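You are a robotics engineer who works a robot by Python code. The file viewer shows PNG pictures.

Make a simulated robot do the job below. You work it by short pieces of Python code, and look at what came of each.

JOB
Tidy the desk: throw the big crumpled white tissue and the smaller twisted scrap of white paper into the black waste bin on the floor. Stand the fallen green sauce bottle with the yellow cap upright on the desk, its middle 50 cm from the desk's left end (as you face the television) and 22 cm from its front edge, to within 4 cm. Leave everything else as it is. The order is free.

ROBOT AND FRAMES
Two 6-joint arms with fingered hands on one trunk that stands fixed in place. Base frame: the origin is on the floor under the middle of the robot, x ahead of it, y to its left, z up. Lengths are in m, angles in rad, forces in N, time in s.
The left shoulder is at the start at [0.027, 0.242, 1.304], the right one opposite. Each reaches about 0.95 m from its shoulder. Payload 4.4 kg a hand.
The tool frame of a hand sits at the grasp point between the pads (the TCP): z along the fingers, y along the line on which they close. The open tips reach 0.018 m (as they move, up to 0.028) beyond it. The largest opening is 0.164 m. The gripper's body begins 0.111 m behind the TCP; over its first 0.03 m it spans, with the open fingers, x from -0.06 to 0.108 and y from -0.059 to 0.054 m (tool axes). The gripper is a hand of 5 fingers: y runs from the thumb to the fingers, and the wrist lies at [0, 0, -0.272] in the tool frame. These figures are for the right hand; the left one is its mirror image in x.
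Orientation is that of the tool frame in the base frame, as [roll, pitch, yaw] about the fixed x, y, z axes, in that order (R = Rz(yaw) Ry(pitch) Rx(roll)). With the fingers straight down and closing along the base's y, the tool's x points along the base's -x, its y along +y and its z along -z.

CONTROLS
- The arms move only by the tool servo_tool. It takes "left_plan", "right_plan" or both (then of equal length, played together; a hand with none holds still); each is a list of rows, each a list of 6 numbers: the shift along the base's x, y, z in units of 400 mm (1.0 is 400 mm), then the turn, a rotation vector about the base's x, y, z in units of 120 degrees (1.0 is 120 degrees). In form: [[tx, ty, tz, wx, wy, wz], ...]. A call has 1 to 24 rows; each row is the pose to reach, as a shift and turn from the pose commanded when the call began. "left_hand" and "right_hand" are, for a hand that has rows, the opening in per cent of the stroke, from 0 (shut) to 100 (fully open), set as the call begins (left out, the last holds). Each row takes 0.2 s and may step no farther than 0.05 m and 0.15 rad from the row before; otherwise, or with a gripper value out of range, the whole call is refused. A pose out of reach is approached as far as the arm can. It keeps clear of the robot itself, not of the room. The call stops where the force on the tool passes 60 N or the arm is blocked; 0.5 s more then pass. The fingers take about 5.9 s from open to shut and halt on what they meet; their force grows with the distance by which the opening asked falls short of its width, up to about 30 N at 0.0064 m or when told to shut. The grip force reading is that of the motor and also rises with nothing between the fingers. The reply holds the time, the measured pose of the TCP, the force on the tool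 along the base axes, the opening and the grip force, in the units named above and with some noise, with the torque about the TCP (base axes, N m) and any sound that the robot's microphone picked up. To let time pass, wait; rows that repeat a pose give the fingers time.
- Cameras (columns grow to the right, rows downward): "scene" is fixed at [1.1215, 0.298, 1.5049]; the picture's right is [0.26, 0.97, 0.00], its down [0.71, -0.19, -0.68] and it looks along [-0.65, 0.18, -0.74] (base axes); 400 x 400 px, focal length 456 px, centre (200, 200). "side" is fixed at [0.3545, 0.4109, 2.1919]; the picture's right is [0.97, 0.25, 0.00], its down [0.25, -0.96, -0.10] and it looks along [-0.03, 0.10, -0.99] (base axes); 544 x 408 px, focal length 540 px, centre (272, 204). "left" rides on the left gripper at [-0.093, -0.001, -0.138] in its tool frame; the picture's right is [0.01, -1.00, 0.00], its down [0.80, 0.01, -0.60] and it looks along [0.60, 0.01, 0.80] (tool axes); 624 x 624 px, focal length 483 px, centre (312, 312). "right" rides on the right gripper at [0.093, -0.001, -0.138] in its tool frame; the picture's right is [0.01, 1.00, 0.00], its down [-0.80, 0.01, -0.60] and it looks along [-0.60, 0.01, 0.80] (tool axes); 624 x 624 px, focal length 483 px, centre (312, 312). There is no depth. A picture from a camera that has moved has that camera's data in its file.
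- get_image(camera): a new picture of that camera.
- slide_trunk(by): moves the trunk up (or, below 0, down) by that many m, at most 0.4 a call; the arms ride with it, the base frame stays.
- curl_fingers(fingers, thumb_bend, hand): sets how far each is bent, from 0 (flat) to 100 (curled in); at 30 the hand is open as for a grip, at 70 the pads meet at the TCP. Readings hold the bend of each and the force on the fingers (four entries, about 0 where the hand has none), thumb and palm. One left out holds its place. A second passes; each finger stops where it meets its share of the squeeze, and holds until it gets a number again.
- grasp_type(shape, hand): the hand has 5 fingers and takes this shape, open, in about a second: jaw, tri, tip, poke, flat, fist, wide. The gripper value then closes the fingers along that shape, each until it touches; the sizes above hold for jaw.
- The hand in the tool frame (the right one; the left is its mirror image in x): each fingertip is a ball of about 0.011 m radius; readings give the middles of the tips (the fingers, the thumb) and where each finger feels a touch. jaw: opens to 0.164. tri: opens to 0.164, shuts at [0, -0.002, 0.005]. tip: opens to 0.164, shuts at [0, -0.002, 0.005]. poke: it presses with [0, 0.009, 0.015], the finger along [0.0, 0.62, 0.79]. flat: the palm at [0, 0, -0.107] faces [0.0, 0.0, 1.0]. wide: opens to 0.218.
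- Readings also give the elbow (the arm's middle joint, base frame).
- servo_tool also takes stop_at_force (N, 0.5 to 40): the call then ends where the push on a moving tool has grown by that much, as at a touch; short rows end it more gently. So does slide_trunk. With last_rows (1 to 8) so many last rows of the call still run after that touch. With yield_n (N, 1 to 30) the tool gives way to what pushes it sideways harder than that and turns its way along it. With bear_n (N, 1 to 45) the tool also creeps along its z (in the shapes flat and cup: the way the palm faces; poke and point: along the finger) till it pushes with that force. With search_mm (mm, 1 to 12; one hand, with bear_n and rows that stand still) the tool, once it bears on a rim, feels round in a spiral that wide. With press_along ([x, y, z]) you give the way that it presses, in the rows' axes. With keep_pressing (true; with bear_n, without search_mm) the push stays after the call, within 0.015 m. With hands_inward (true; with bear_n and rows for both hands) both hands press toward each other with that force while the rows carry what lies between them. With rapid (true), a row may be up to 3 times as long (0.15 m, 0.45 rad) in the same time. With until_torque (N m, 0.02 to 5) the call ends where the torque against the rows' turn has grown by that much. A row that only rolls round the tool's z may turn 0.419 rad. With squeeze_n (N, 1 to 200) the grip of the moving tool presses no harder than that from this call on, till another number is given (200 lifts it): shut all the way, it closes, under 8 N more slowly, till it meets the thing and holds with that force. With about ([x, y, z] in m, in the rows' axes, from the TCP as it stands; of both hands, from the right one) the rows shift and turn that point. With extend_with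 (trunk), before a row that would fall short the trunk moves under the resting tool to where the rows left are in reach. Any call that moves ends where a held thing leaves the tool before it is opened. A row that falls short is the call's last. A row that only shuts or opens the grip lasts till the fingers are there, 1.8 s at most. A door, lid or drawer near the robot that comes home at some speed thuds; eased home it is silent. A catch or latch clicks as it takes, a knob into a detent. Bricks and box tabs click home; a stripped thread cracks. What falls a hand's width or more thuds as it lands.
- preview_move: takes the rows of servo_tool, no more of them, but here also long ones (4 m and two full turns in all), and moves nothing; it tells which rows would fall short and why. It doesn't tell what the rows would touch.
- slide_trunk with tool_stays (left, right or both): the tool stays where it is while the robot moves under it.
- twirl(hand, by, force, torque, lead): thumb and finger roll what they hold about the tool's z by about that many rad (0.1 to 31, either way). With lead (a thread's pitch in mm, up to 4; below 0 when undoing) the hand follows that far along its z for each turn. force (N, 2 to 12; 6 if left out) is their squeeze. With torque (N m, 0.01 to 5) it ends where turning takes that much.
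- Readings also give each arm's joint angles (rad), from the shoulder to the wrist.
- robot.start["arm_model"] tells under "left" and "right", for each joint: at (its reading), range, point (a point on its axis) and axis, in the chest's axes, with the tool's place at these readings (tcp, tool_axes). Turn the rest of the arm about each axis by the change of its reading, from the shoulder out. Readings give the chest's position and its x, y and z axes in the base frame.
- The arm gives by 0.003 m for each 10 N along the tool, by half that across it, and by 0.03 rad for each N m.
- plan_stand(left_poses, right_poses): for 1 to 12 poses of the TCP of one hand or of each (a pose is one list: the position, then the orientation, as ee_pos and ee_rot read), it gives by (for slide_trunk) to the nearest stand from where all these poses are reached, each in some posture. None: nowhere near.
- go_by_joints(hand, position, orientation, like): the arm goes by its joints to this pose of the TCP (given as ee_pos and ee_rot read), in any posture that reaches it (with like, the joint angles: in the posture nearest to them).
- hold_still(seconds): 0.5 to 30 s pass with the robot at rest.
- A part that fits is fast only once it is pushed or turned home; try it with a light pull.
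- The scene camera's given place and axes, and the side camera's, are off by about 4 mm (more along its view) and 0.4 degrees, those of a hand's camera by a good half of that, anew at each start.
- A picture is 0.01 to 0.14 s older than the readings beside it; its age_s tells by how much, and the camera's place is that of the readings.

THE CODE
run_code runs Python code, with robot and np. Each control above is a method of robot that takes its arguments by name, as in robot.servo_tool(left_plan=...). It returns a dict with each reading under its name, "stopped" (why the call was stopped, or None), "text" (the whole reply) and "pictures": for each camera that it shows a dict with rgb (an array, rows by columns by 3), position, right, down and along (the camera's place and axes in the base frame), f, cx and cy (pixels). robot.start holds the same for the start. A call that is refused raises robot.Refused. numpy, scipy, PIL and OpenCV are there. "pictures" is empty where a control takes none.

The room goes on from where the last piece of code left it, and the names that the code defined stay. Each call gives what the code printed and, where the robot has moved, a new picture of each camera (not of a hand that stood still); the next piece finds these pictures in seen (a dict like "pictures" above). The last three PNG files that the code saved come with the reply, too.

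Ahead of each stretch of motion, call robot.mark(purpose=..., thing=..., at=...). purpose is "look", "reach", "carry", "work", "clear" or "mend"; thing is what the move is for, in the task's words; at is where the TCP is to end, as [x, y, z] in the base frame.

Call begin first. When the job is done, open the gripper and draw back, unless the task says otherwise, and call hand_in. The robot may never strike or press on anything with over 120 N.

Request:
begin()

```text
The code runs in /workdir/runs/start0.
clock: 0.0
left_ee_pos: [0.3854, 0.4064, 0.9713]
left_ee_rot: [-3.139, -0.003, 3.141]
left_ft_force: [-0.7, 0.3, 0.1]
left_ft_torque: [-0.02, 0.0, -0.03]
left_grip_width: 0.1641
left_grip_force: 0.1
left_shape: jaw
left_bend: [30.0, 30.0]
left_finger forces: [0.0, 0.1, 0.0, 0.1, 0.0, 0.0]
left_fingertips: [[-0.043, 0.0928, 0.0063], [-0.0147, 0.0931, 0.0066], [0.0133, 0.0932, 0.0067], [0.0432, 0.0931, 0.0066], [-0.0001, -0.0982, 0.0036]]
left_joint angles: [0.185, 1.011, 0.0, 2.105, 1.159, -1.99, 2.119]
left_elbow: [0.1045, 0.5399, 1.1211]
right_ee_pos: [0.6615, -0.2411, 0.9611]
right_ee_rot: [-3.139, -0.002, -3.141]
right_ft_force: [0.6, -0.2, 0.0]
right_ft_torque: [0.0, -0.01, 0.05]
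right_grip_width: 0.164
right_grip_force: 0.0
right_shape: jaw
right_bend: [30.0, 30.0]
right_finger forces: [0.1, 0.0, 0.1, 0.0, 0.0, 0.0]
right_fingertips: [[0.0436, 0.0929, 0.0073], [0.0139, 0.0926, 0.0073], [-0.0142, 0.0931, 0.0069], [-0.0432, 0.0929, 0.0071], [-0.0006, -0.0959, 0.0038]]
right_joint angles: [0.958, 0.269, 0.0, 1.052, 0.305, -1.97, -1.417]
right_elbow: [0.3456, -0.2834, 1.1367]
trunk travel left (down, up): [-0.555, 0.187]
chest position: [0.0108, 0.0026, 1.3021]
chest axes: [[0.9999, 0.0, -0.0156], [0.0, 1.0, -0.0019], [0.0156, 0.0019, 0.9999]]
at 0 s; pictures: scene, right, left, side
```

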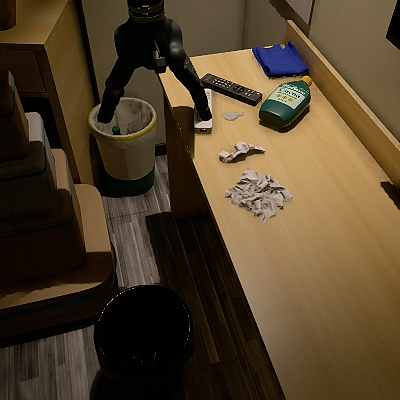

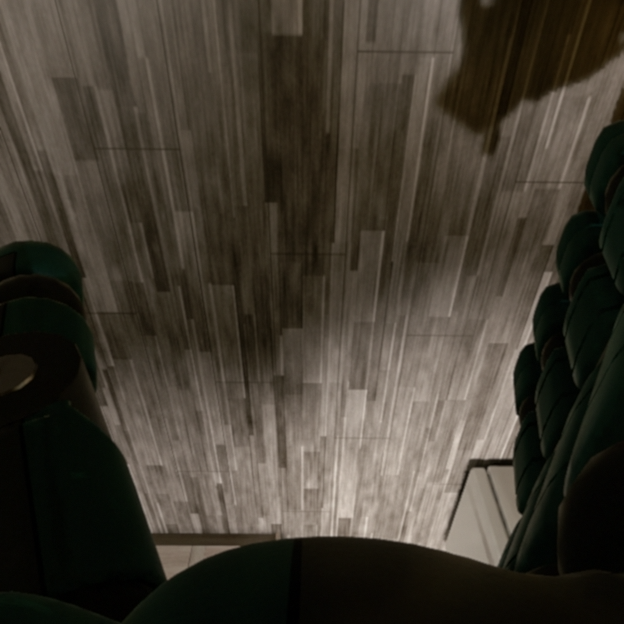

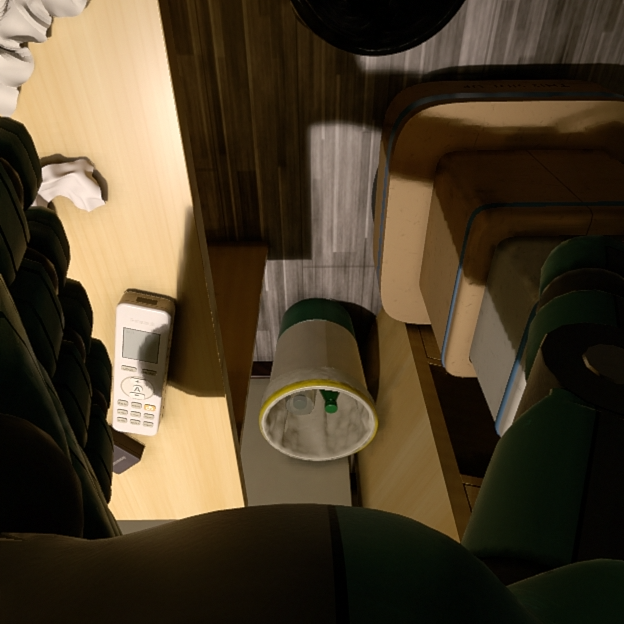

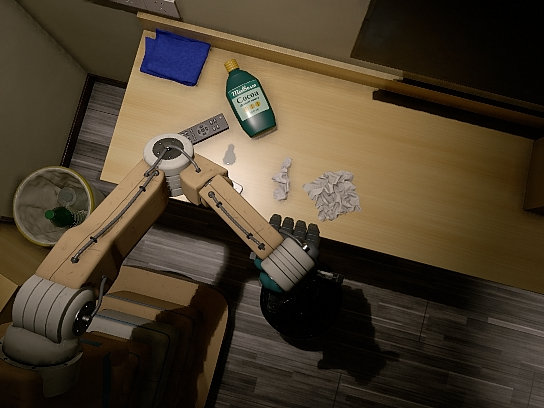

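```python
from PIL import Image
import json
st=robot.start
print(st.keys())
P=st['pictures']
for k,v in P.items():
    print(k,{a:(b if a!='rgb' else b.shape) for a,b in v.items()})
print(st['arm_model'])
def save(pic,name,scale=3,crop=None,gamma=1.0):
    im=pic['rgb'] if isinstance(pic,dict) else pic
    im=(255*(im/255.)**gamma).astype(np.uint8)
    I=Image.fromarray(im)
    if crop: I=I.crop(crop)
    I=I.resize((int(I.width*scale),int(I.height*scale)),Image.BICUBIC); I.save(name)
save(P['scene'],'scene.png',3,gamma=0.7)
save(P['side'],'side.png',3,gamma=0.7)
```

```text
dict_keys(['stopped', 'text', 'clock', 'left_ee_pos', 'left_ee_rot', 'left_ft_force', 'left_ft_torque', 'left_grip_width', 'left_grip_force', 'left_shape', 'left_bend', 'left_finger forces', 'left_fingertips', 'left_joint angles', 'left_elbow', 'right_ee_pos', 'right_ee_rot', 'right_ft_force', 'right_ft_torque', 'right_grip_width', 'right_grip_force', 'right_shape', 'right_bend', 'right_finger forces', 'right_fingertips', 'right_joint angles', 'right_elbow', 'trunk travel left (down, up)', 'chest position', 'chest axes', 'pictures', 'arm_model'])
scene {'position': array([1.1215, 0.298 , 1.5049]), 'right': array([0.2621, 0.9651, 0.    ]), 'down': array([ 0.7102, -0.1929, -0.677 ]), 'along': array([-0.6534,  0.1774, -0.736 ]), 'f': 455.6, 'cx': 200.0, 'cy': 200.0, 'age_s': 0.028, 'rgb': (400, 400, 3)}
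right {'position': array([ 0.5694, -0.2414,  1.0992]), 'right': array([-0.0121,  0.9999, -0.0021]), 'down': array([0.8009, 0.011 , 0.5987]), 'along': array([ 0.5987,  0.0056, -0.801 ]), 'f': 482.7, 'cx': 312.0, 'cy': 312.0, 'age_s': 0.027, 'rgb': (624, 624, 3)}
left {'position': array([0.4772, 0.4079, 1.1091]), 'right': array([-0.012 , -0.9999,  0.0016]), 'down': array([-0.7987,  0.0106,  0.6016]), 'along': array([-0.6016,  0.006 , -0.7988]), 'f': 482.7, 'cx': 312.0, 'cy': 312.0, 'age_s': 0.04, 'rgb': (624, 624, 3)}
side {'position': array([0.3545, 0.4109, 2.1919]), 'right': array([0.9672, 0.254 , 0.    ]), 'down': array([ 0.2526, -0.962 , -0.1039]), 'along': array([-0.0264,  0.1005, -0.9946]), 'f': 539.6, 'cx': 272.0, 'cy': 204.0, 'age_s': 0.029, 'rgb': (408, 544, 3)}
{'left': {'at': [0.18535, 1.00967, 0.0, 2.10522, 1.1589, -1.98915, 2.11831], 'range': [[-1.15192, 2.96706], [-0.40143, 2.56563], [0.0, 0.0], [0.03491, 2.51327], [-2.86234, 2.86234], [-2.00713, 2.00713], [-3.00197, 3.00197]], 'point': [[0.0118, 0.168, 0.0014], [0.0157, 0.2398, 0.0019], [0.0308, 0.3293, -0.0529], [0.0965, 0.5365, -0.1753], [0.1964, 0.5082, -0.1423], [0.3677, 0.4024, -0.0491], [0.3688, 0.4025, -0.104]], 'axis': [[0.0019, -0.9548, -0.2973], [0.9817, -0.0548, 0.1821], [0.0, 0.0, 0.0], [0.1254, -0.5338, -0.8363], [-0.772, 0.477, -0.4202], [-0.5208, -0.8536, -0.012], [-0.0194, -0.0023, 0.9998]], 'slides': [False, False, False, False, False, False, False], 'tcp': [0.373, 0.403, -0.321], 'tool_axes': [[-0.9998, 0.0005, -0.0194], [0.0005, 1.0, 0.0023], [0.0194, 0.0023, -0.9998]]}, 'right': {'at': [0.95801, 0.26826, 0.0, 1.05278, 0.30613, -1.97065, -1.41773], 'range': [[-1.15192, 2.96706], [-0.40143, 2.56563], [0.0, 0.0], [0.03491, 2.51327], [-2.86234, 2.86234], [-2.00713, 2.00713], [-3.00197, 3.00197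]], 'point': [[0.0118, -0.1729, 0.0008], [0.0291, -0.2422, 0.0094], [0.1162, -0.2569, -0.0494], [0.337, -0.2838, -0.1622], [0.4446, -0.2765, -0.1464], [0.6448, -0.2454, -0.0557], [0.6459, -0.2453, -0.1107]], 'axis': [[-0.0018, -0.9559, 0.2937], [-0.5703, -0.2403, -0.7855], [0.0, 0.0, 0.0], [0.0242, -0.9608, 0.2763], [0.902, 0.1401, 0.4083], [0.153, -0.9882, 0.0012], [0.0207, 0.0019, -0.9998]], 'slides': [False, False, False, False, False, False, False], 'tcp': [0.6504, -0.2449, -0.3277], 'tool_axes': [[-0.9998, -0.0005, -0.0207], [-0.0005, 1.0, 0.0019], [0.0207, 0.0019, -0.9998]]}}
at 0 s; pictures: scene.png, side.png
```

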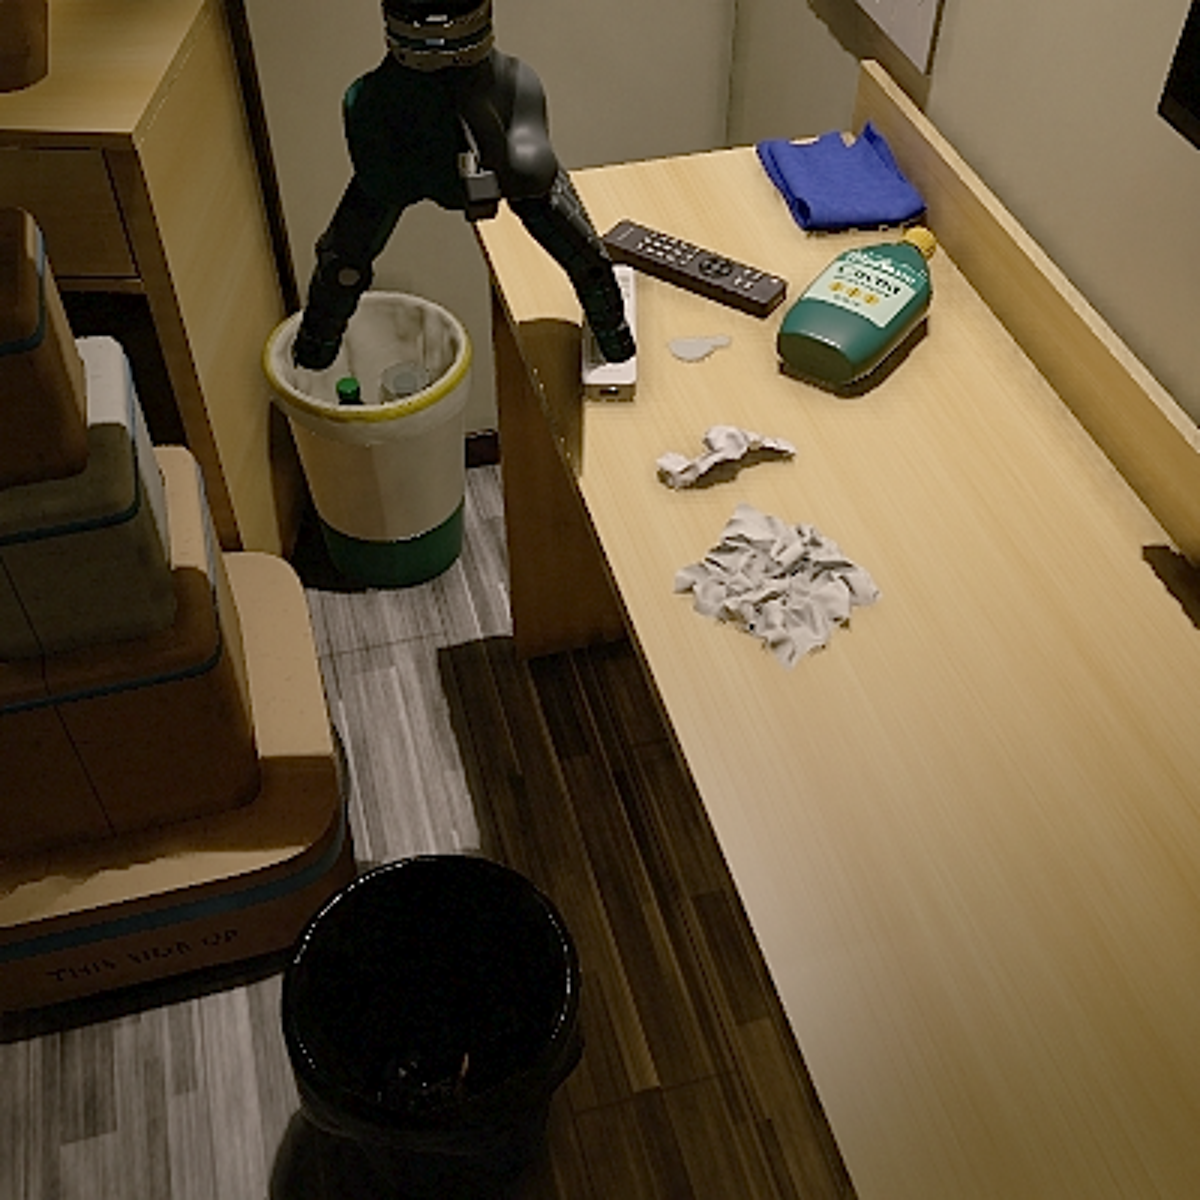

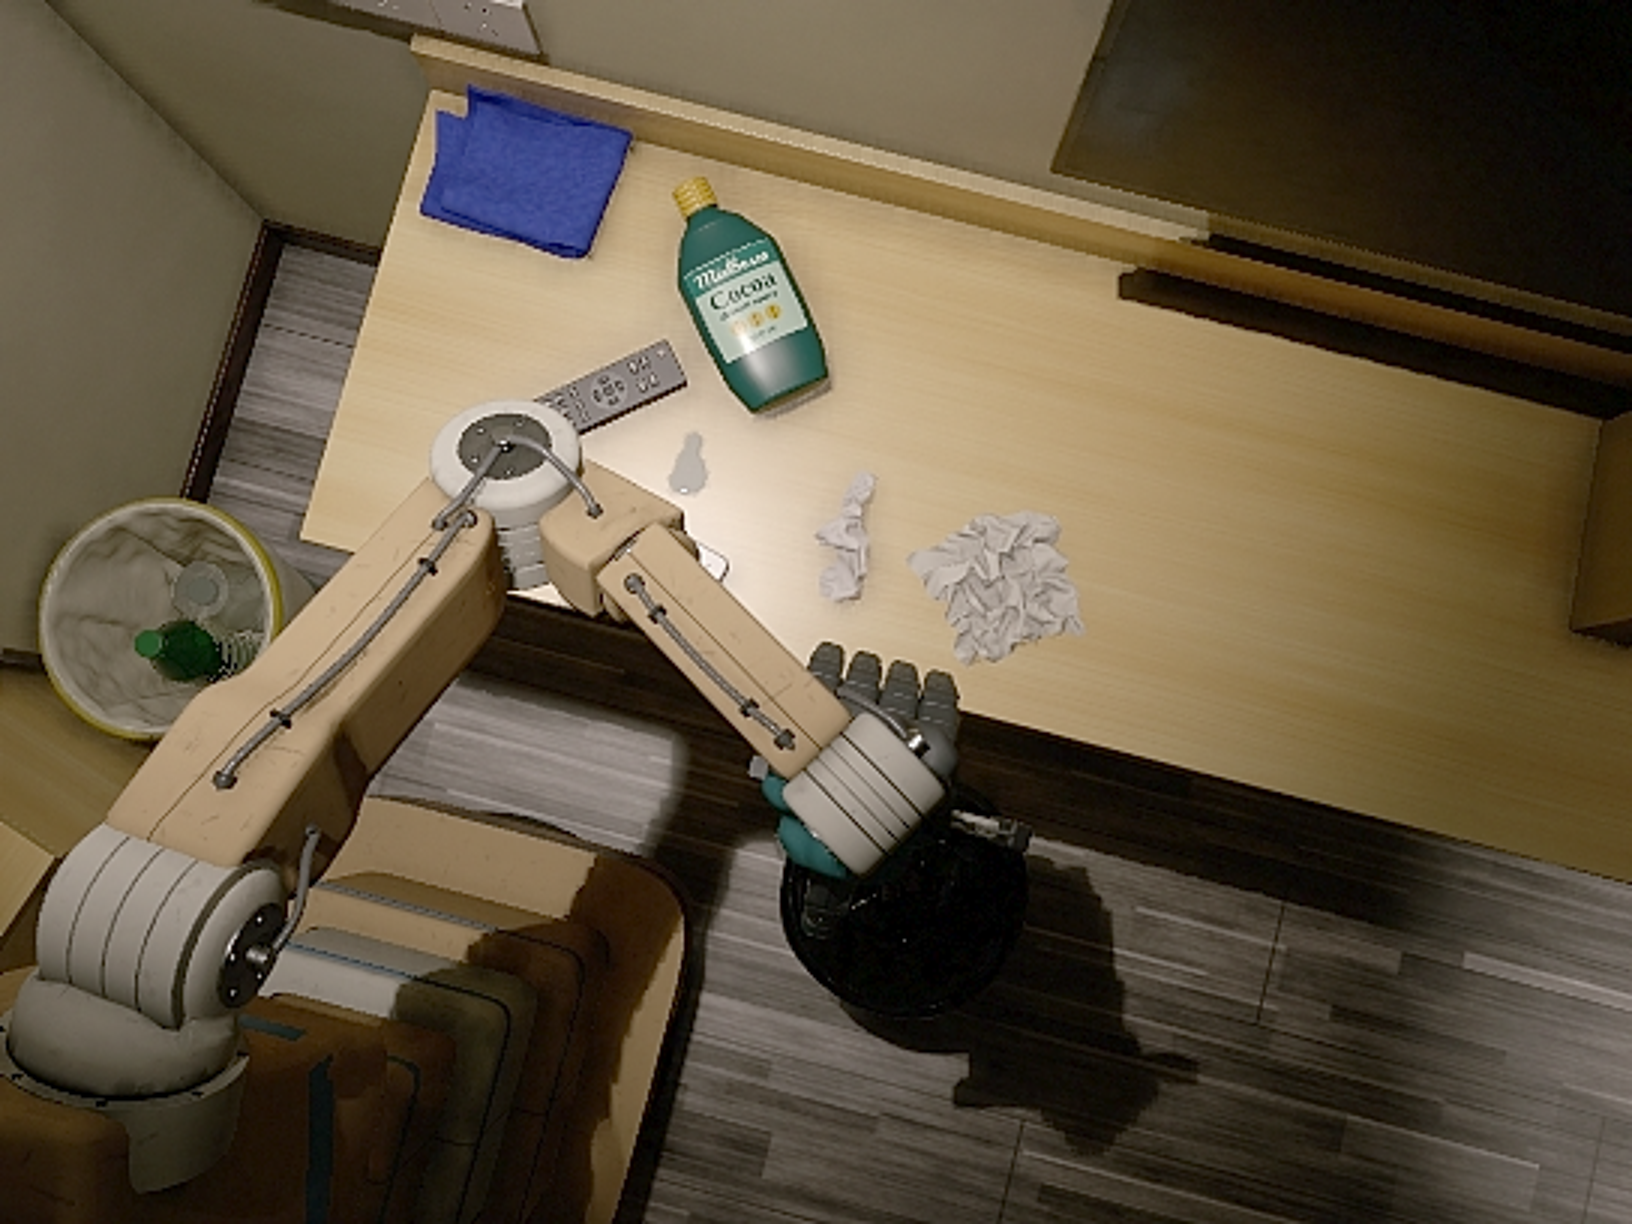

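```python
from PIL import ImageDraw
def ray(p,u,v):
    d=np.array(p['along'])+np.array(p['right'])*(u-p['cx'])/p['f']+np.array(p['down'])*(v-p['cy'])/p['f']
    return np.array(p['position']),d/np.linalg.norm(d)
def onz(p,u,v,z):
    o,d=ray(p,u,v); return o+d*(z-o[2])/d[2]
def tri(*obs):
    A=np.zeros((3,3));b=np.zeros(3);rs=[]
    for p,u,v in obs:
        o,d=ray(p,u,v);M=np.eye(3)-np.outer(d,d);A+=M;b+=M@o;rs.append((o,M))
    x=np.linalg.solve(A,b)
    return x.round(4),[round(float(np.linalg.norm(M@(x-o))),4) for o,M in rs]
def proj(p,x):
    d=np.array(x)-p['position'];z=d@p['along']
    return np.array([p['cx']+p['f']*(d@p['right'])/z,p['cy']+p['f']*(d@p['down'])/z])
def zoom(p,box,name,s=8,gamma=0.8,step=10,pts=None):
    im=(255*(p['rgb']/255.)**gamma).astype(np.uint8)
    I=Image.fromarray(im).crop(box);I=I.resize((int(I.width*s),int(I.height*s)),Image.BICUBIC)
    D=ImageDraw.Draw(I)
    for u in range((box[0]//step+1)*step,box[2],step):
        D.line([((u-box[0])*s,0),((u-box[0])*s,8)],fill='red');D.text(((u-box[0])*s+2,8),str(u),fill='red')
        for v in range((box[1]//step+1)*step,box[3],step):
            x,y=(u-box[0])*s,(v-box[1])*s;D.ellipse([x-1,y-1,x+1,y+1],fill='red')
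    for v in range((box[1]//step+1)*step,box[3],step):
        D.line([(0,(v-box[1])*s),(8,(v-box[1])*s)],fill='red');D.text((10,(v-box[1])*s-4),str(v),fill='red')
    if pts is not None:
        for q in pts:
            u,v=proj(p,q);x,y=(u-box[0])*s,(v-box[1])*s;D.ellipse([x-2,y-2,x+2,y+2],fill='magenta')
    I.save(name)
def avg(cam,n=6):
    ps=[robot.get_image(camera=cam)['pictures'][cam] for _ in range(n)]
    p=dict(ps[0]);p['rgb']=np.mean([q['rgb'].astype(float) for q in ps],0);return p
S0=avg('scene');T0=avg('side');L0=avg('left')
zoom(S0,(180,30,330,150),'a.png')
zoom(T0,(160,40,310,180),'b.png')
zoom(L0,(0,0,320,560),'c.png',s=2.5,step=20)
```

```text
at 0 s; pictures: a.png, b.png, c.png
```

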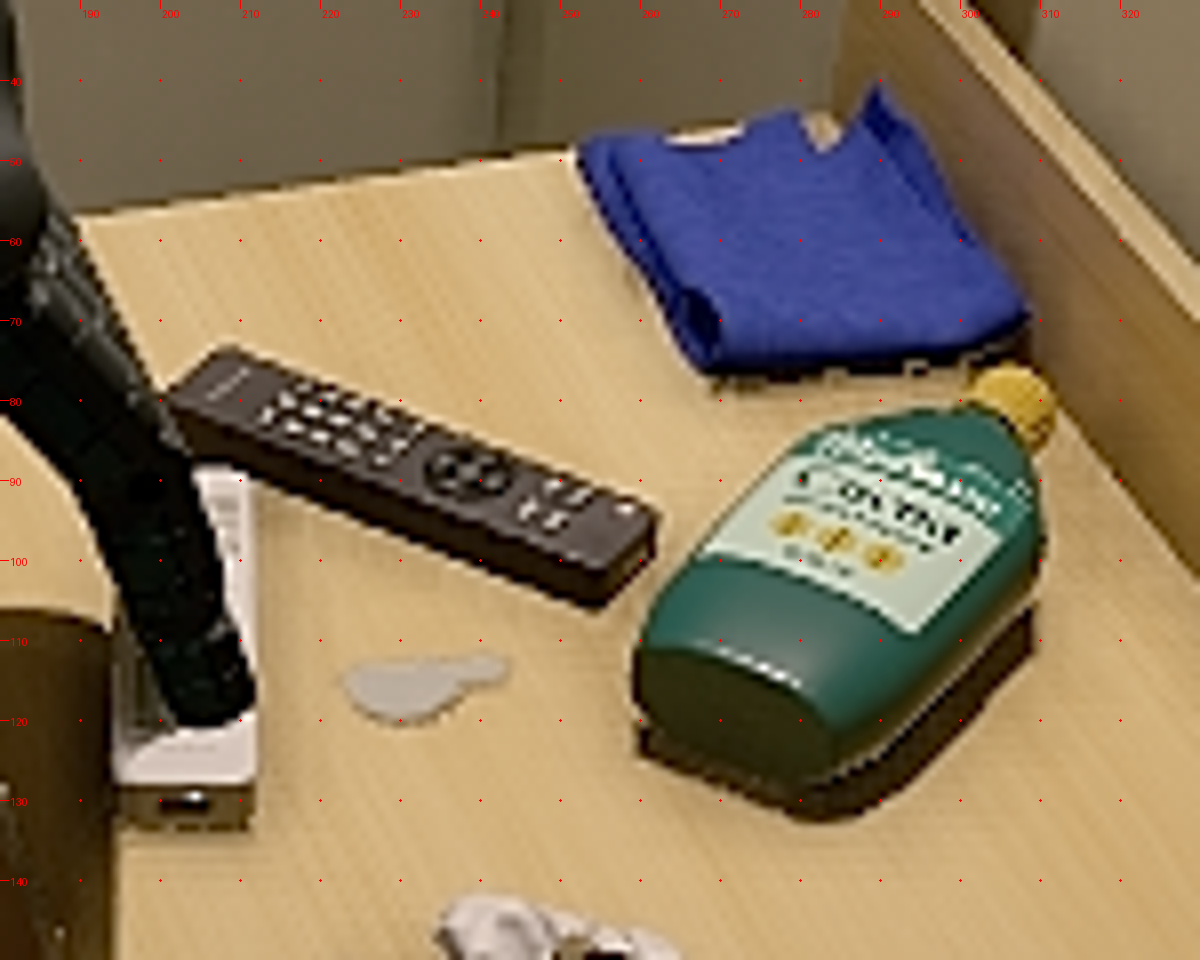

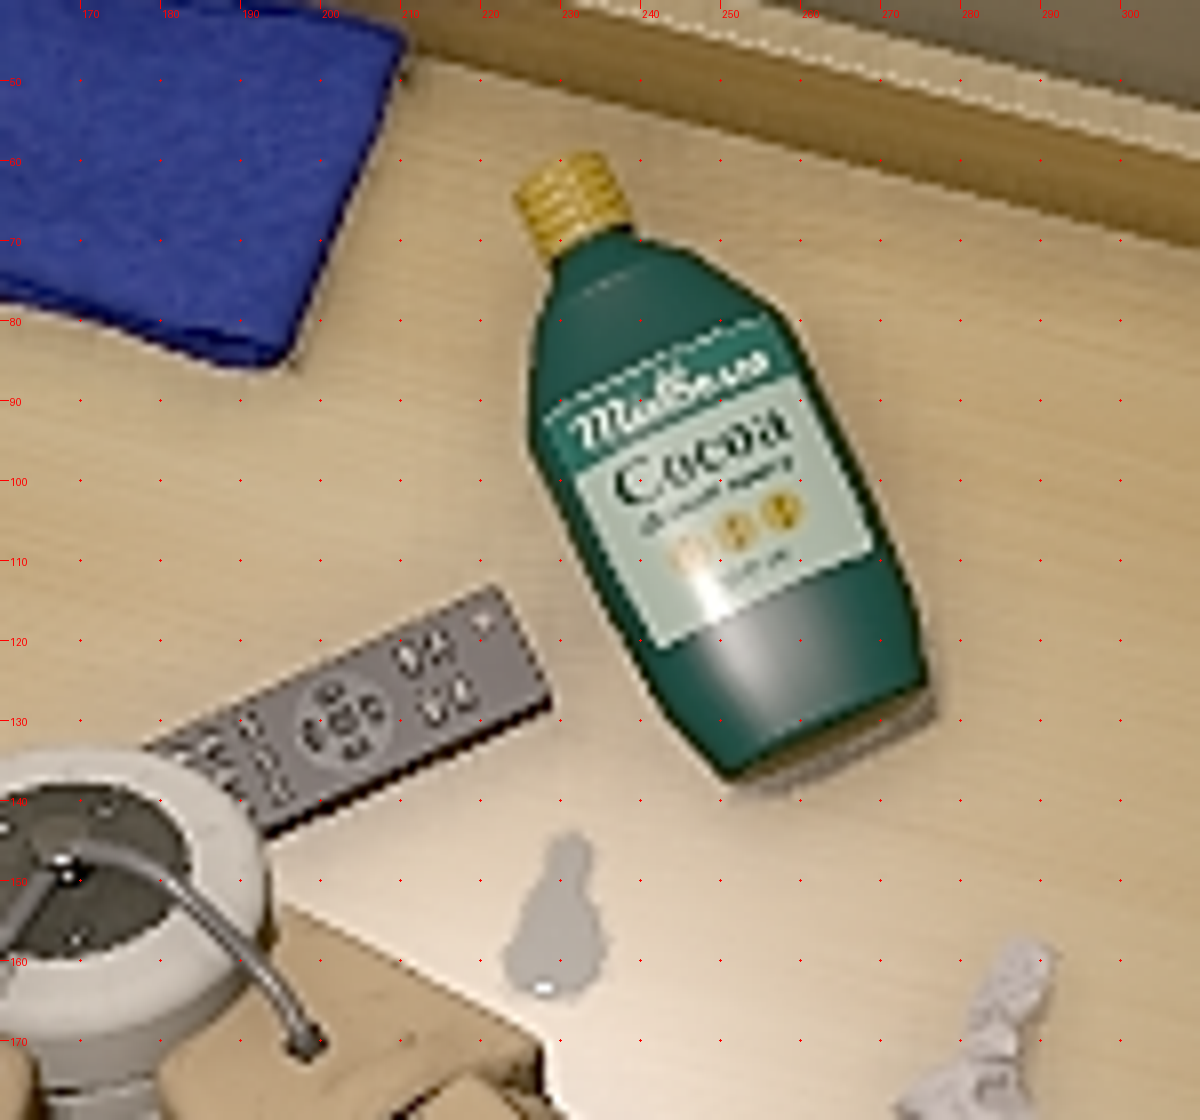

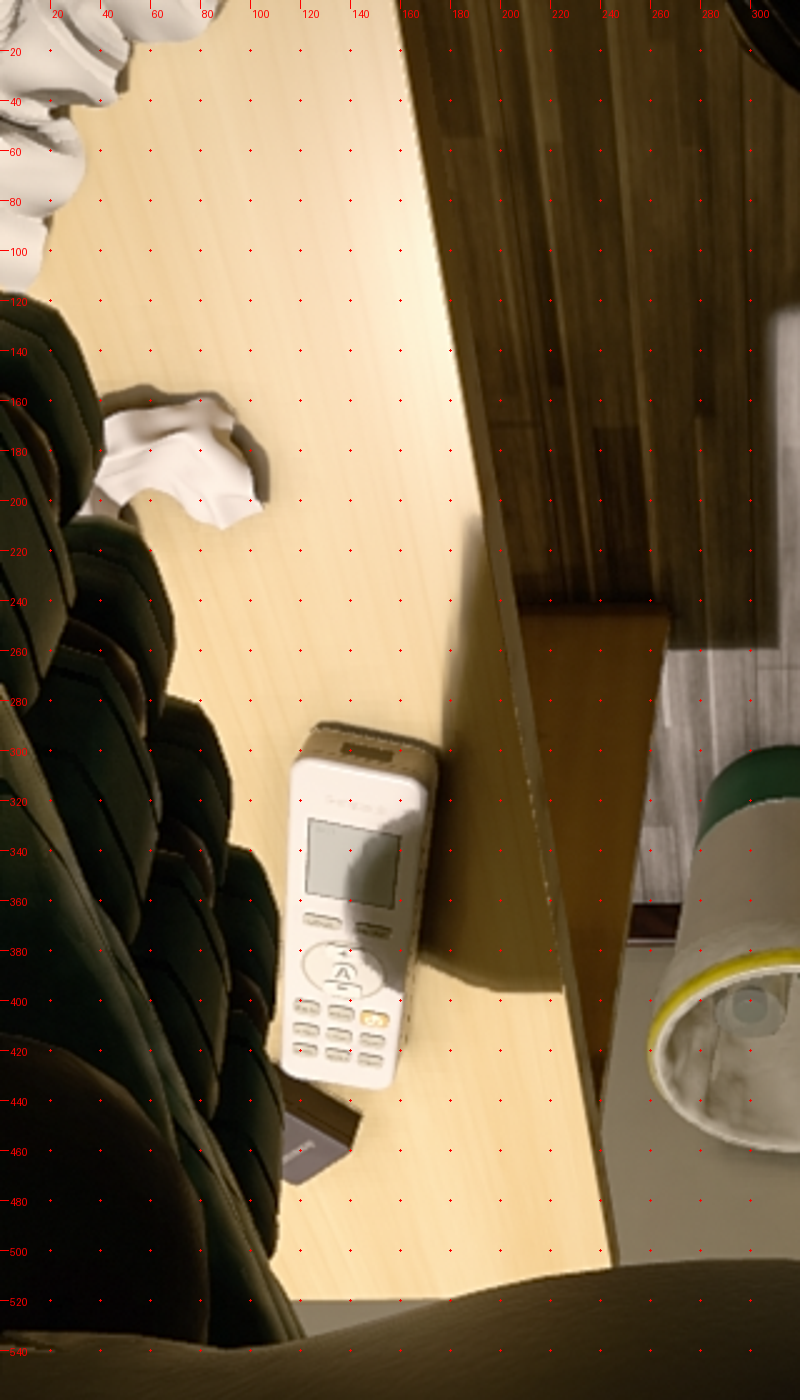

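```python
print('spill tip',tri((S0,243.5,113),(T0,231.5,143.7)))
print('spill end',tri((S0,223,116),(T0,228.5,165)))
print('remote btn',tri((S0,258,93.6),(T0,220.4,117.7)))
print('remote ctr',tri((S0,238.3,89),(T0,202.8,130)))
print('label mid',tri((S0,284.5,97.5),(T0,252,106.4)))
print('label r',tri((S0,290.3,99.8),(T0,257.7,103.7)))
print('label br',tri((S0,294.3,109),(T0,269,108.3)))
print('label bl',tri((S0,267,99.3),(T0,242.3,121)))
print('cap',tri((S0,306.5,80.6),(T0,231.6,65.7)))
print('base ctr',tri((S0,272,119.3),(T0,264,131.8)))
zoom(S0,(205,130,305,230),'a.png',s=10)
zoom(T0,(260,145,380,235),'b.png',s=10)
zoom(T0,(80,0,200,200),'c.png',s=6)
```

```text
spill tip (array([0.1665, 0.685 , 0.7462]), [0.0038, 0.0038])
spill end (array([0.1749, 0.6241, 0.7543]), [0.0047, 0.0047])
remote btn (array([0.1218, 0.7415, 0.7697]), [0.004, 0.004])
remote ctr (array([0.0848, 0.6966, 0.7687]), [0.0045, 0.0045])
label mid (array([0.1994, 0.7847, 0.8008]), [0.0042, 0.0042])
label r (array([0.212 , 0.7959, 0.8   ]), [0.0041, 0.0041])
label br (array([0.2437, 0.7941, 0.7931]), [0.0033, 0.0033])
label bl (array([0.1839, 0.7422, 0.7925]), [0.0041, 0.0041])
cap (array([0.1158, 0.8863, 0.7831]), [0.002, 0.002])
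base ctr (array([0.2457, 0.7338, 0.7734]), [0.0033, 0.0033])
at 0 s; pictures: a.png, b.png, c.png
```

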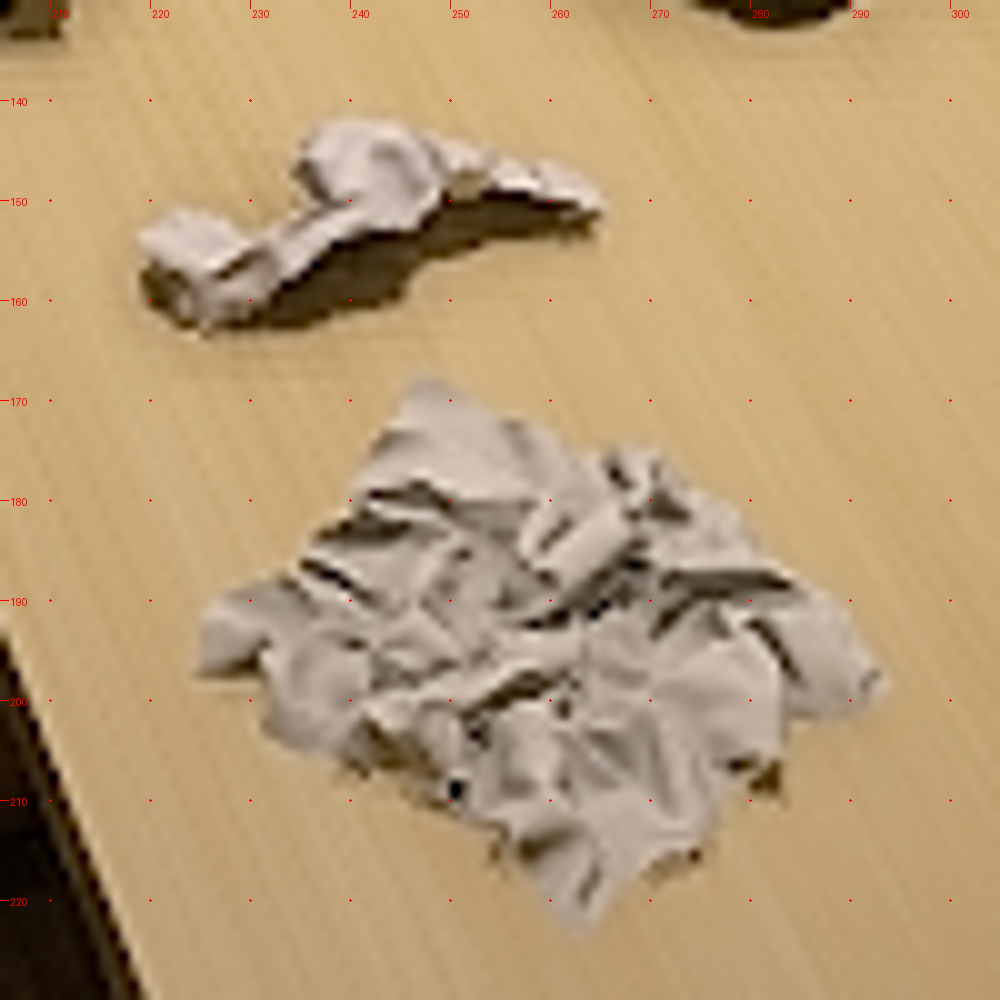

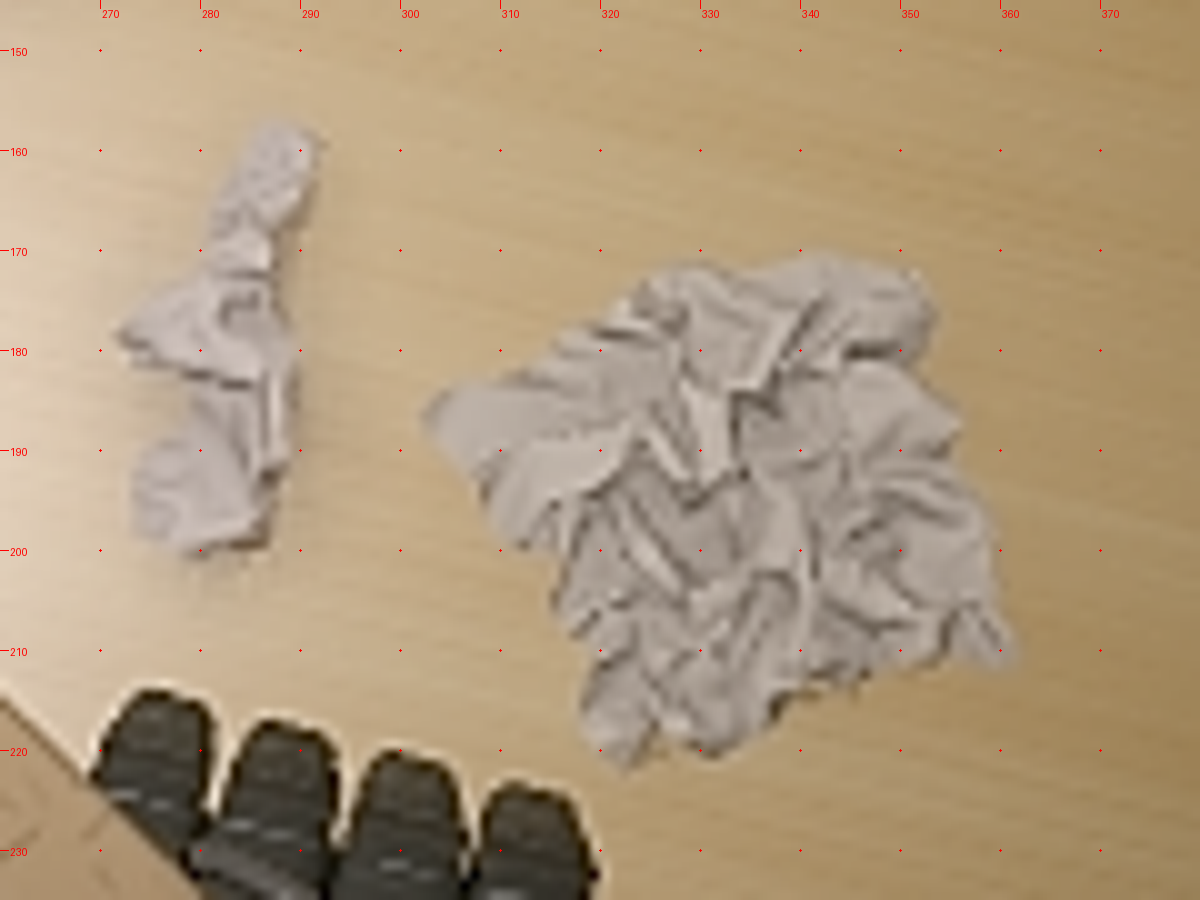

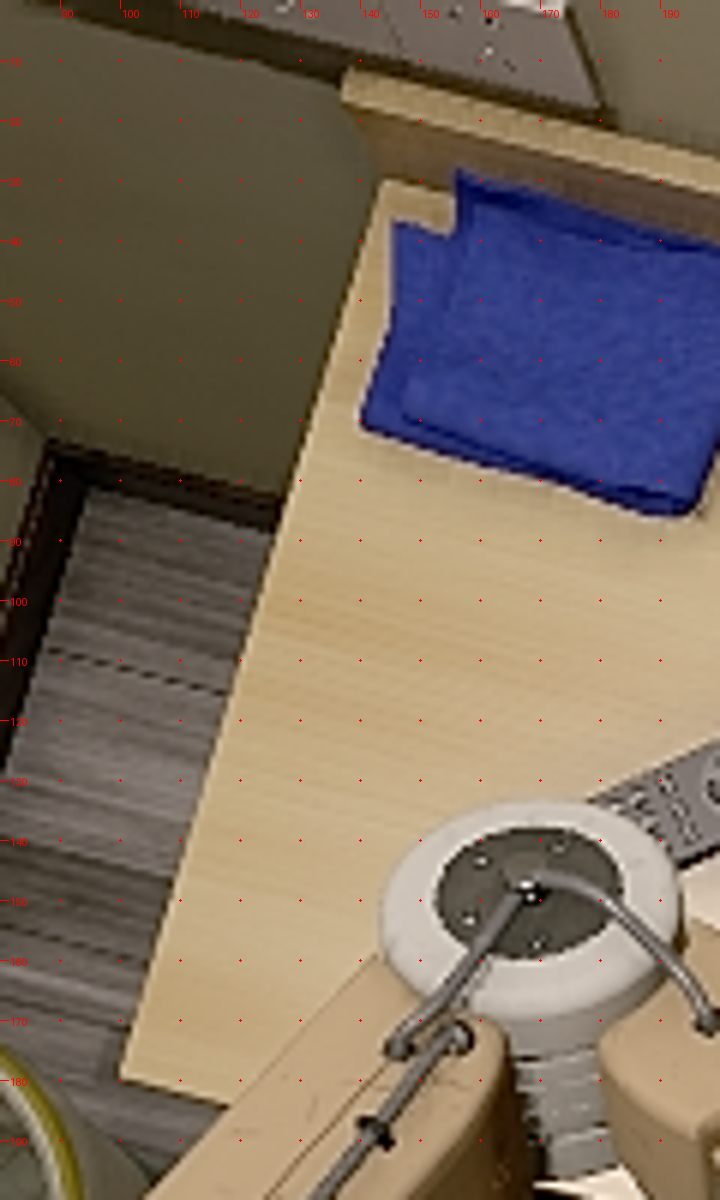

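```python
Z=0.75
np.set_printoptions(precision=4,suppress=True)
print('side desk FL',onz(T0,100,179.5,Z),'BL',onz(T0,143.5,30,Z),'front',onz(T0,320.5,237,Z),onz(T0,543,294,Z))
print('side back',onz(T0,230,51,Z),onz(T0,300,68.7,Z))
print('scene left end',onz(S0,190,57,Z),onz(S0,251,48.7,Z),'front',onz(S0,205,193.5,Z),onz(S0,220,230,Z),onz(S0,286,400,Z),onz(S0,159,75,Z))
print('left front',onz(L0,158,0,Z),onz(L0,193,205,Z),onz(L0,244.5,505,Z),'end',onz(L0,120,520,Z),onz(L0,170,520,Z))
print('tissue corners')
print(tri((S0,247.5,167.5),(T0,302.3,187)),tri((S0,262.5,223.5),(T0,361.5,211)),tri((S0,224.5,197),(T0,322.5,222)),tri((S0,293.5,198.5),(T0,351.5,172.5)))
print('tissue peak',tri((S0,266,181),(T0,329,183.5)),tri((S0,261,189),(T0,331,193)), tri((S0,242,201),(T0,335,214)))
print('scrap',tri((S0,265,150.5),(T0,291,158.5)),tri((S0,219,154),(T0,274.5,198.5),(L0,104,203)),tri((S0,244,146),(T0,284,176)),tri((S0,225,161),(T0,285.5,199),(L0,88,160)))
print('rail',tri((S0,287.5,20.5),(T0,137,17)))
zoom(S0,(80,270,220,400),'a.png',s=8,gamma=0.45)
zoom(T0,(240,250,360,370),'b.png',s=8,gamma=0.45)
zoom(L0,(270,0,490,90),'c.png',s=5,gamma=0.45)
```

```text
side desk FL [-0.1497  0.503   0.75  ] BL [-0.1529  0.9363  0.75  ] front [0.464  0.5038 0.75  ] [1.0691 0.5072 0.75  ]
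side back [0.0956 0.939  0.75  ] [0.2956 0.9392 0.75  ]
scene left end [-0.1504  0.6106  0.75  ] [-0.1484  0.8141  0.75  ] front [0.4349 0.4962 0.75  ] [0.5459 0.4983 0.75  ] [0.908  0.4989 0.75  ] [-0.0746  0.4948  0.75  ]
left front [0.4526 0.5041 0.75  ] [0.3149 0.5042 0.75  ] [-0.1139  0.5044  0.75  ] end [-0.1483  0.6793  0.75  ] [-0.1493  0.6105  0.75  ]
tissue corners
(array([0.3828, 0.619 , 0.7539]), [0.0024, 0.0024]) (array([0.5524, 0.5959, 0.7487]), [0.0037, 0.0037]) (array([0.4583, 0.5399, 0.7508]), [0.0042, 0.0042]) (array([0.5011, 0.6903, 0.7479]), [0.0042, 0.0042])
tissue peak (array([0.4484, 0.6424, 0.7657]), [0.0046, 0.0046]) (array([0.4613, 0.6231, 0.757 ]), [0.0016, 0.0016]) (array([0.4852, 0.5702, 0.7569]), [0.0025, 0.0025])
scrap (array([0.3333, 0.685 , 0.7512]), [0.0045, 0.0045]) (array([0.3193, 0.5695, 0.7553]), [0.0051, 0.0026, 0.0026]) (array([0.3275, 0.6301, 0.7734]), [0.0047, 0.0047]) (array([0.3497, 0.575 , 0.7546]), [0.0045, 0.0038, 0.0039])
rail (array([-0.1528,  0.9347,  0.8278]), [0.0032, 0.0032])
at 0 s; pictures: a.png, b.png, c.png
```

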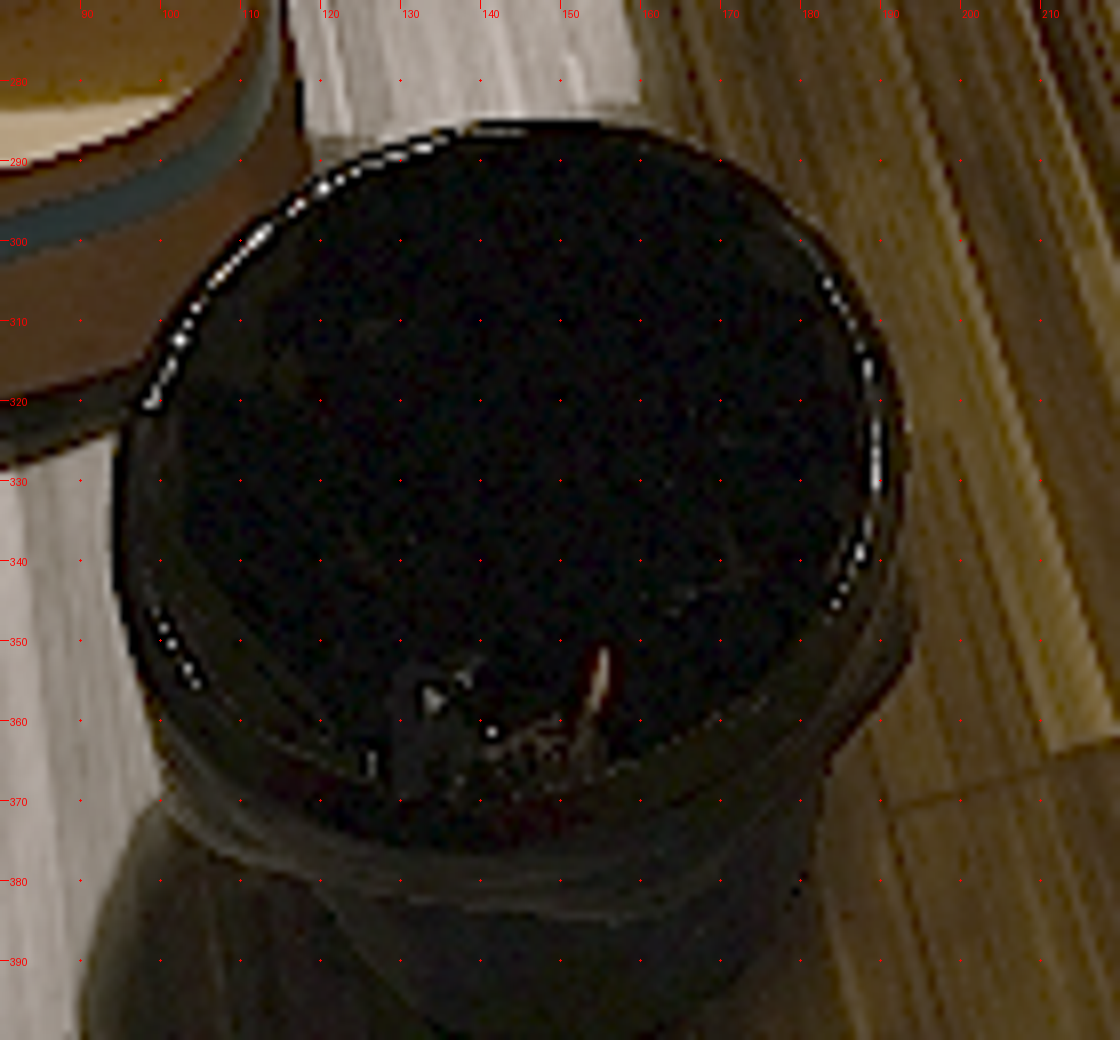

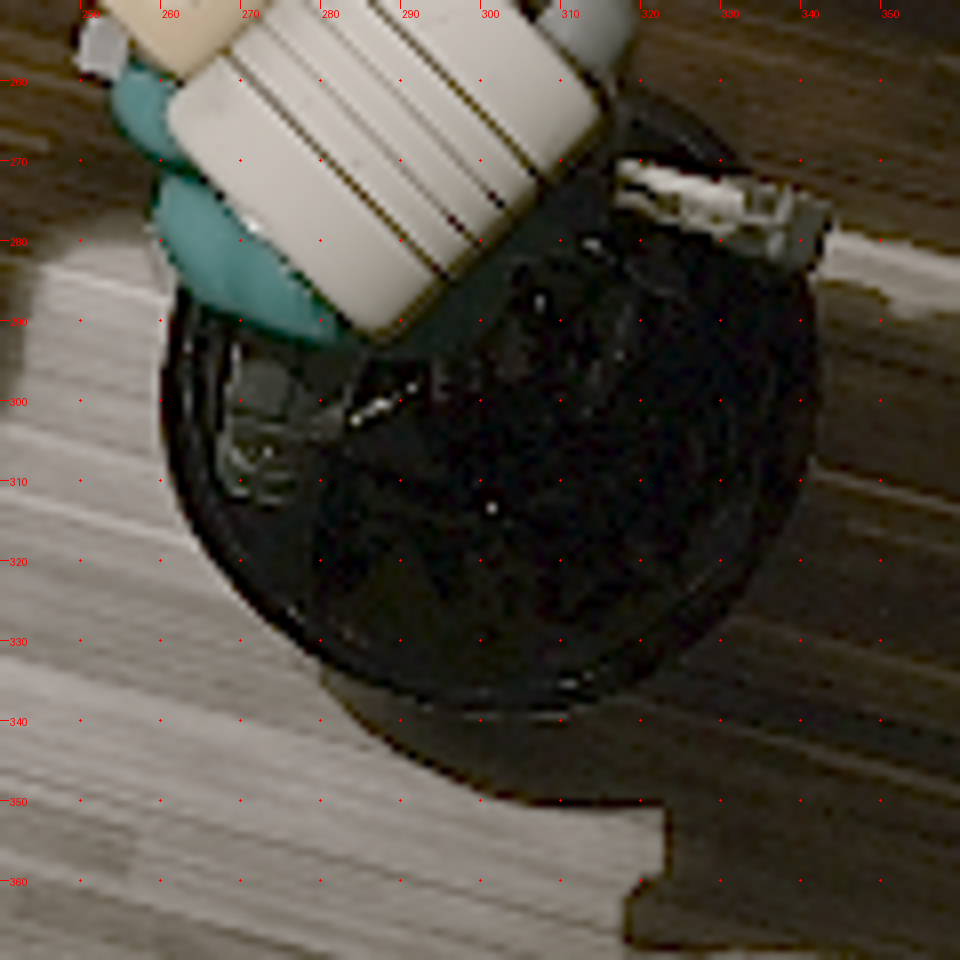

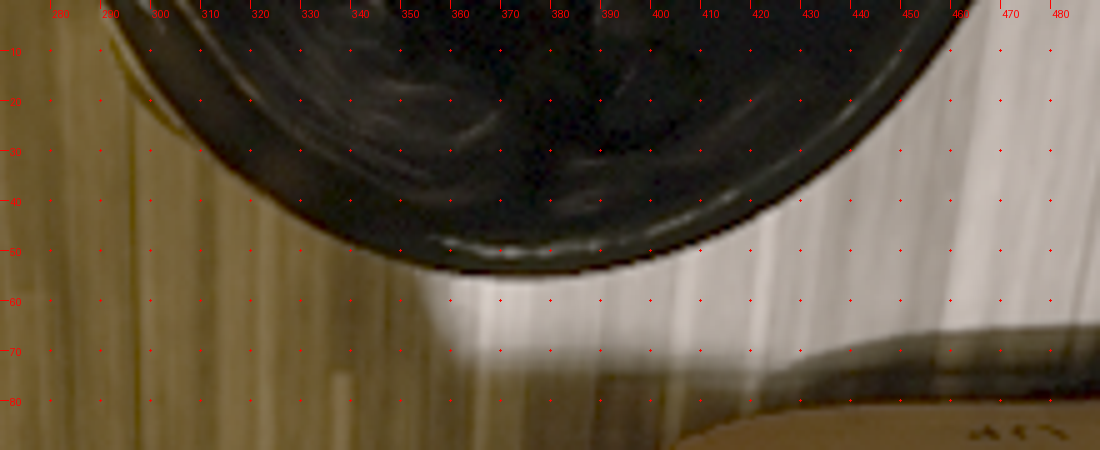

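```python
from scipy.optimize import least_squares
from scipy.spatial.transform import Rotation as Rot, Slerp
obs=[(S0,u,v) for u,v in [(150,285),(170,290.5),(185,303),(193,326),(94,335),(120,291.5),(105,304),(98,356)]]+[(T0,u,v) for u,v in [(260,298),(265,319),(280,333.5),(303,339.5),(325,332),(338,316),(342.5,297)]]+[(L0,u,v) for u,v in [(293,3),(310,28),(340,49),(375,55.5),(410,47.5),(440,30),(464,2)]]
def res(x):
    return [np.linalg.norm(onz(p,u,v,x[2])[:2]-x[:2])-x[3] for p,u,v in obs]
r=least_squares(res,[0.5,0.3,0.3,0.14]);print(r.x,r.fun)
for n,(u,v) in dict(capTop=(229.3,61.3),capL=(224,64.5),capR=(235,58.7),neckL=(229,73),neckR=(239,68),shL=(226,96),shR=(258.5,79.3),hipL=(241.5,127),hipR=(274,112),baseL=(251,138),baseR=(276.3,125.5)).items():
    print(n,onz(T0,u,v,0.776))
print('remote',[onz(T0,u,v,0.77) for u,v in [(222,113),(229,128)]])
print('cloth',[onz(T0,u,v,0.76) for u,v in [(211,45),(196,85)]])
print('scrap',[onz(T0,u,v,0.76) for u,v in [(288,157),(291.5,160),(281,169),(287.5,170),(271.5,179),(289.5,181),(279,186),(288.5,191),(273,194),(279,200.5),(286,199)]])
print('white remote',[onz(L0,u,v,0.77) for u,v in [(117,303),(170,313),(157,435),(112,428)]])
```

```text
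[0.4858 0.307  0.2952 0.1412] [ 0.0002 -0.0024 -0.0033 -0.0034  0.0033  0.005   0.0053  0.0072  0.0011
  0.0008 -0.0033 -0.0039 -0.0024 -0.0011  0.0031  0.0043  0.0039  0.001
 -0.0024 -0.0048 -0.0038 -0.0046]
capTop [0.106  0.9011 0.776 ]
capL [0.0944 0.8888 0.776 ]
capR [0.1191 0.912  0.776 ]
neckL [0.1138 0.8693 0.776 ]
neckR [0.1363 0.8896 0.776 ]
shL [0.1227 0.8055 0.776 ]
shR [0.1955 0.8726 0.776 ]
hipL [0.1853 0.7338 0.776 ]
hipR [0.259  0.7957 0.776 ]
baseL [0.2176 0.7112 0.776 ]
baseR [0.2744 0.7614 0.776 ]
remote [array([0.1237, 0.759 , 0.77  ]), array([0.1527, 0.7239, 0.77  ])]
cloth [array([0.0423, 0.9386, 0.76  ]), array([0.0328, 0.8189, 0.76  ])]
scrap [array([0.3258, 0.6896, 0.76  ]), array([0.337 , 0.6841, 0.76  ]), array([0.3159, 0.6532, 0.76  ]), array([0.3334, 0.655 , 0.76  ]), array([0.2981, 0.6204, 0.76  ]), array([0.3461, 0.6274, 0.76  ]), array([0.3223, 0.6072, 0.76  ]), array([0.3503, 0.6006, 0.76  ]), array([0.3123, 0.5823, 0.76  ]), array([0.3322, 0.5694, 0.76  ]), array([0.3492, 0.5781, 0.76  ])]
white remote [array([0.2338, 0.5793, 0.77  ]), array([0.2224, 0.5355, 0.77  ]), array([0.0566, 0.581 , 0.77  ]), array([0.0689, 0.6268, 0.77  ])]
at 0 s; pictures: none, as the robot has not moved
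```

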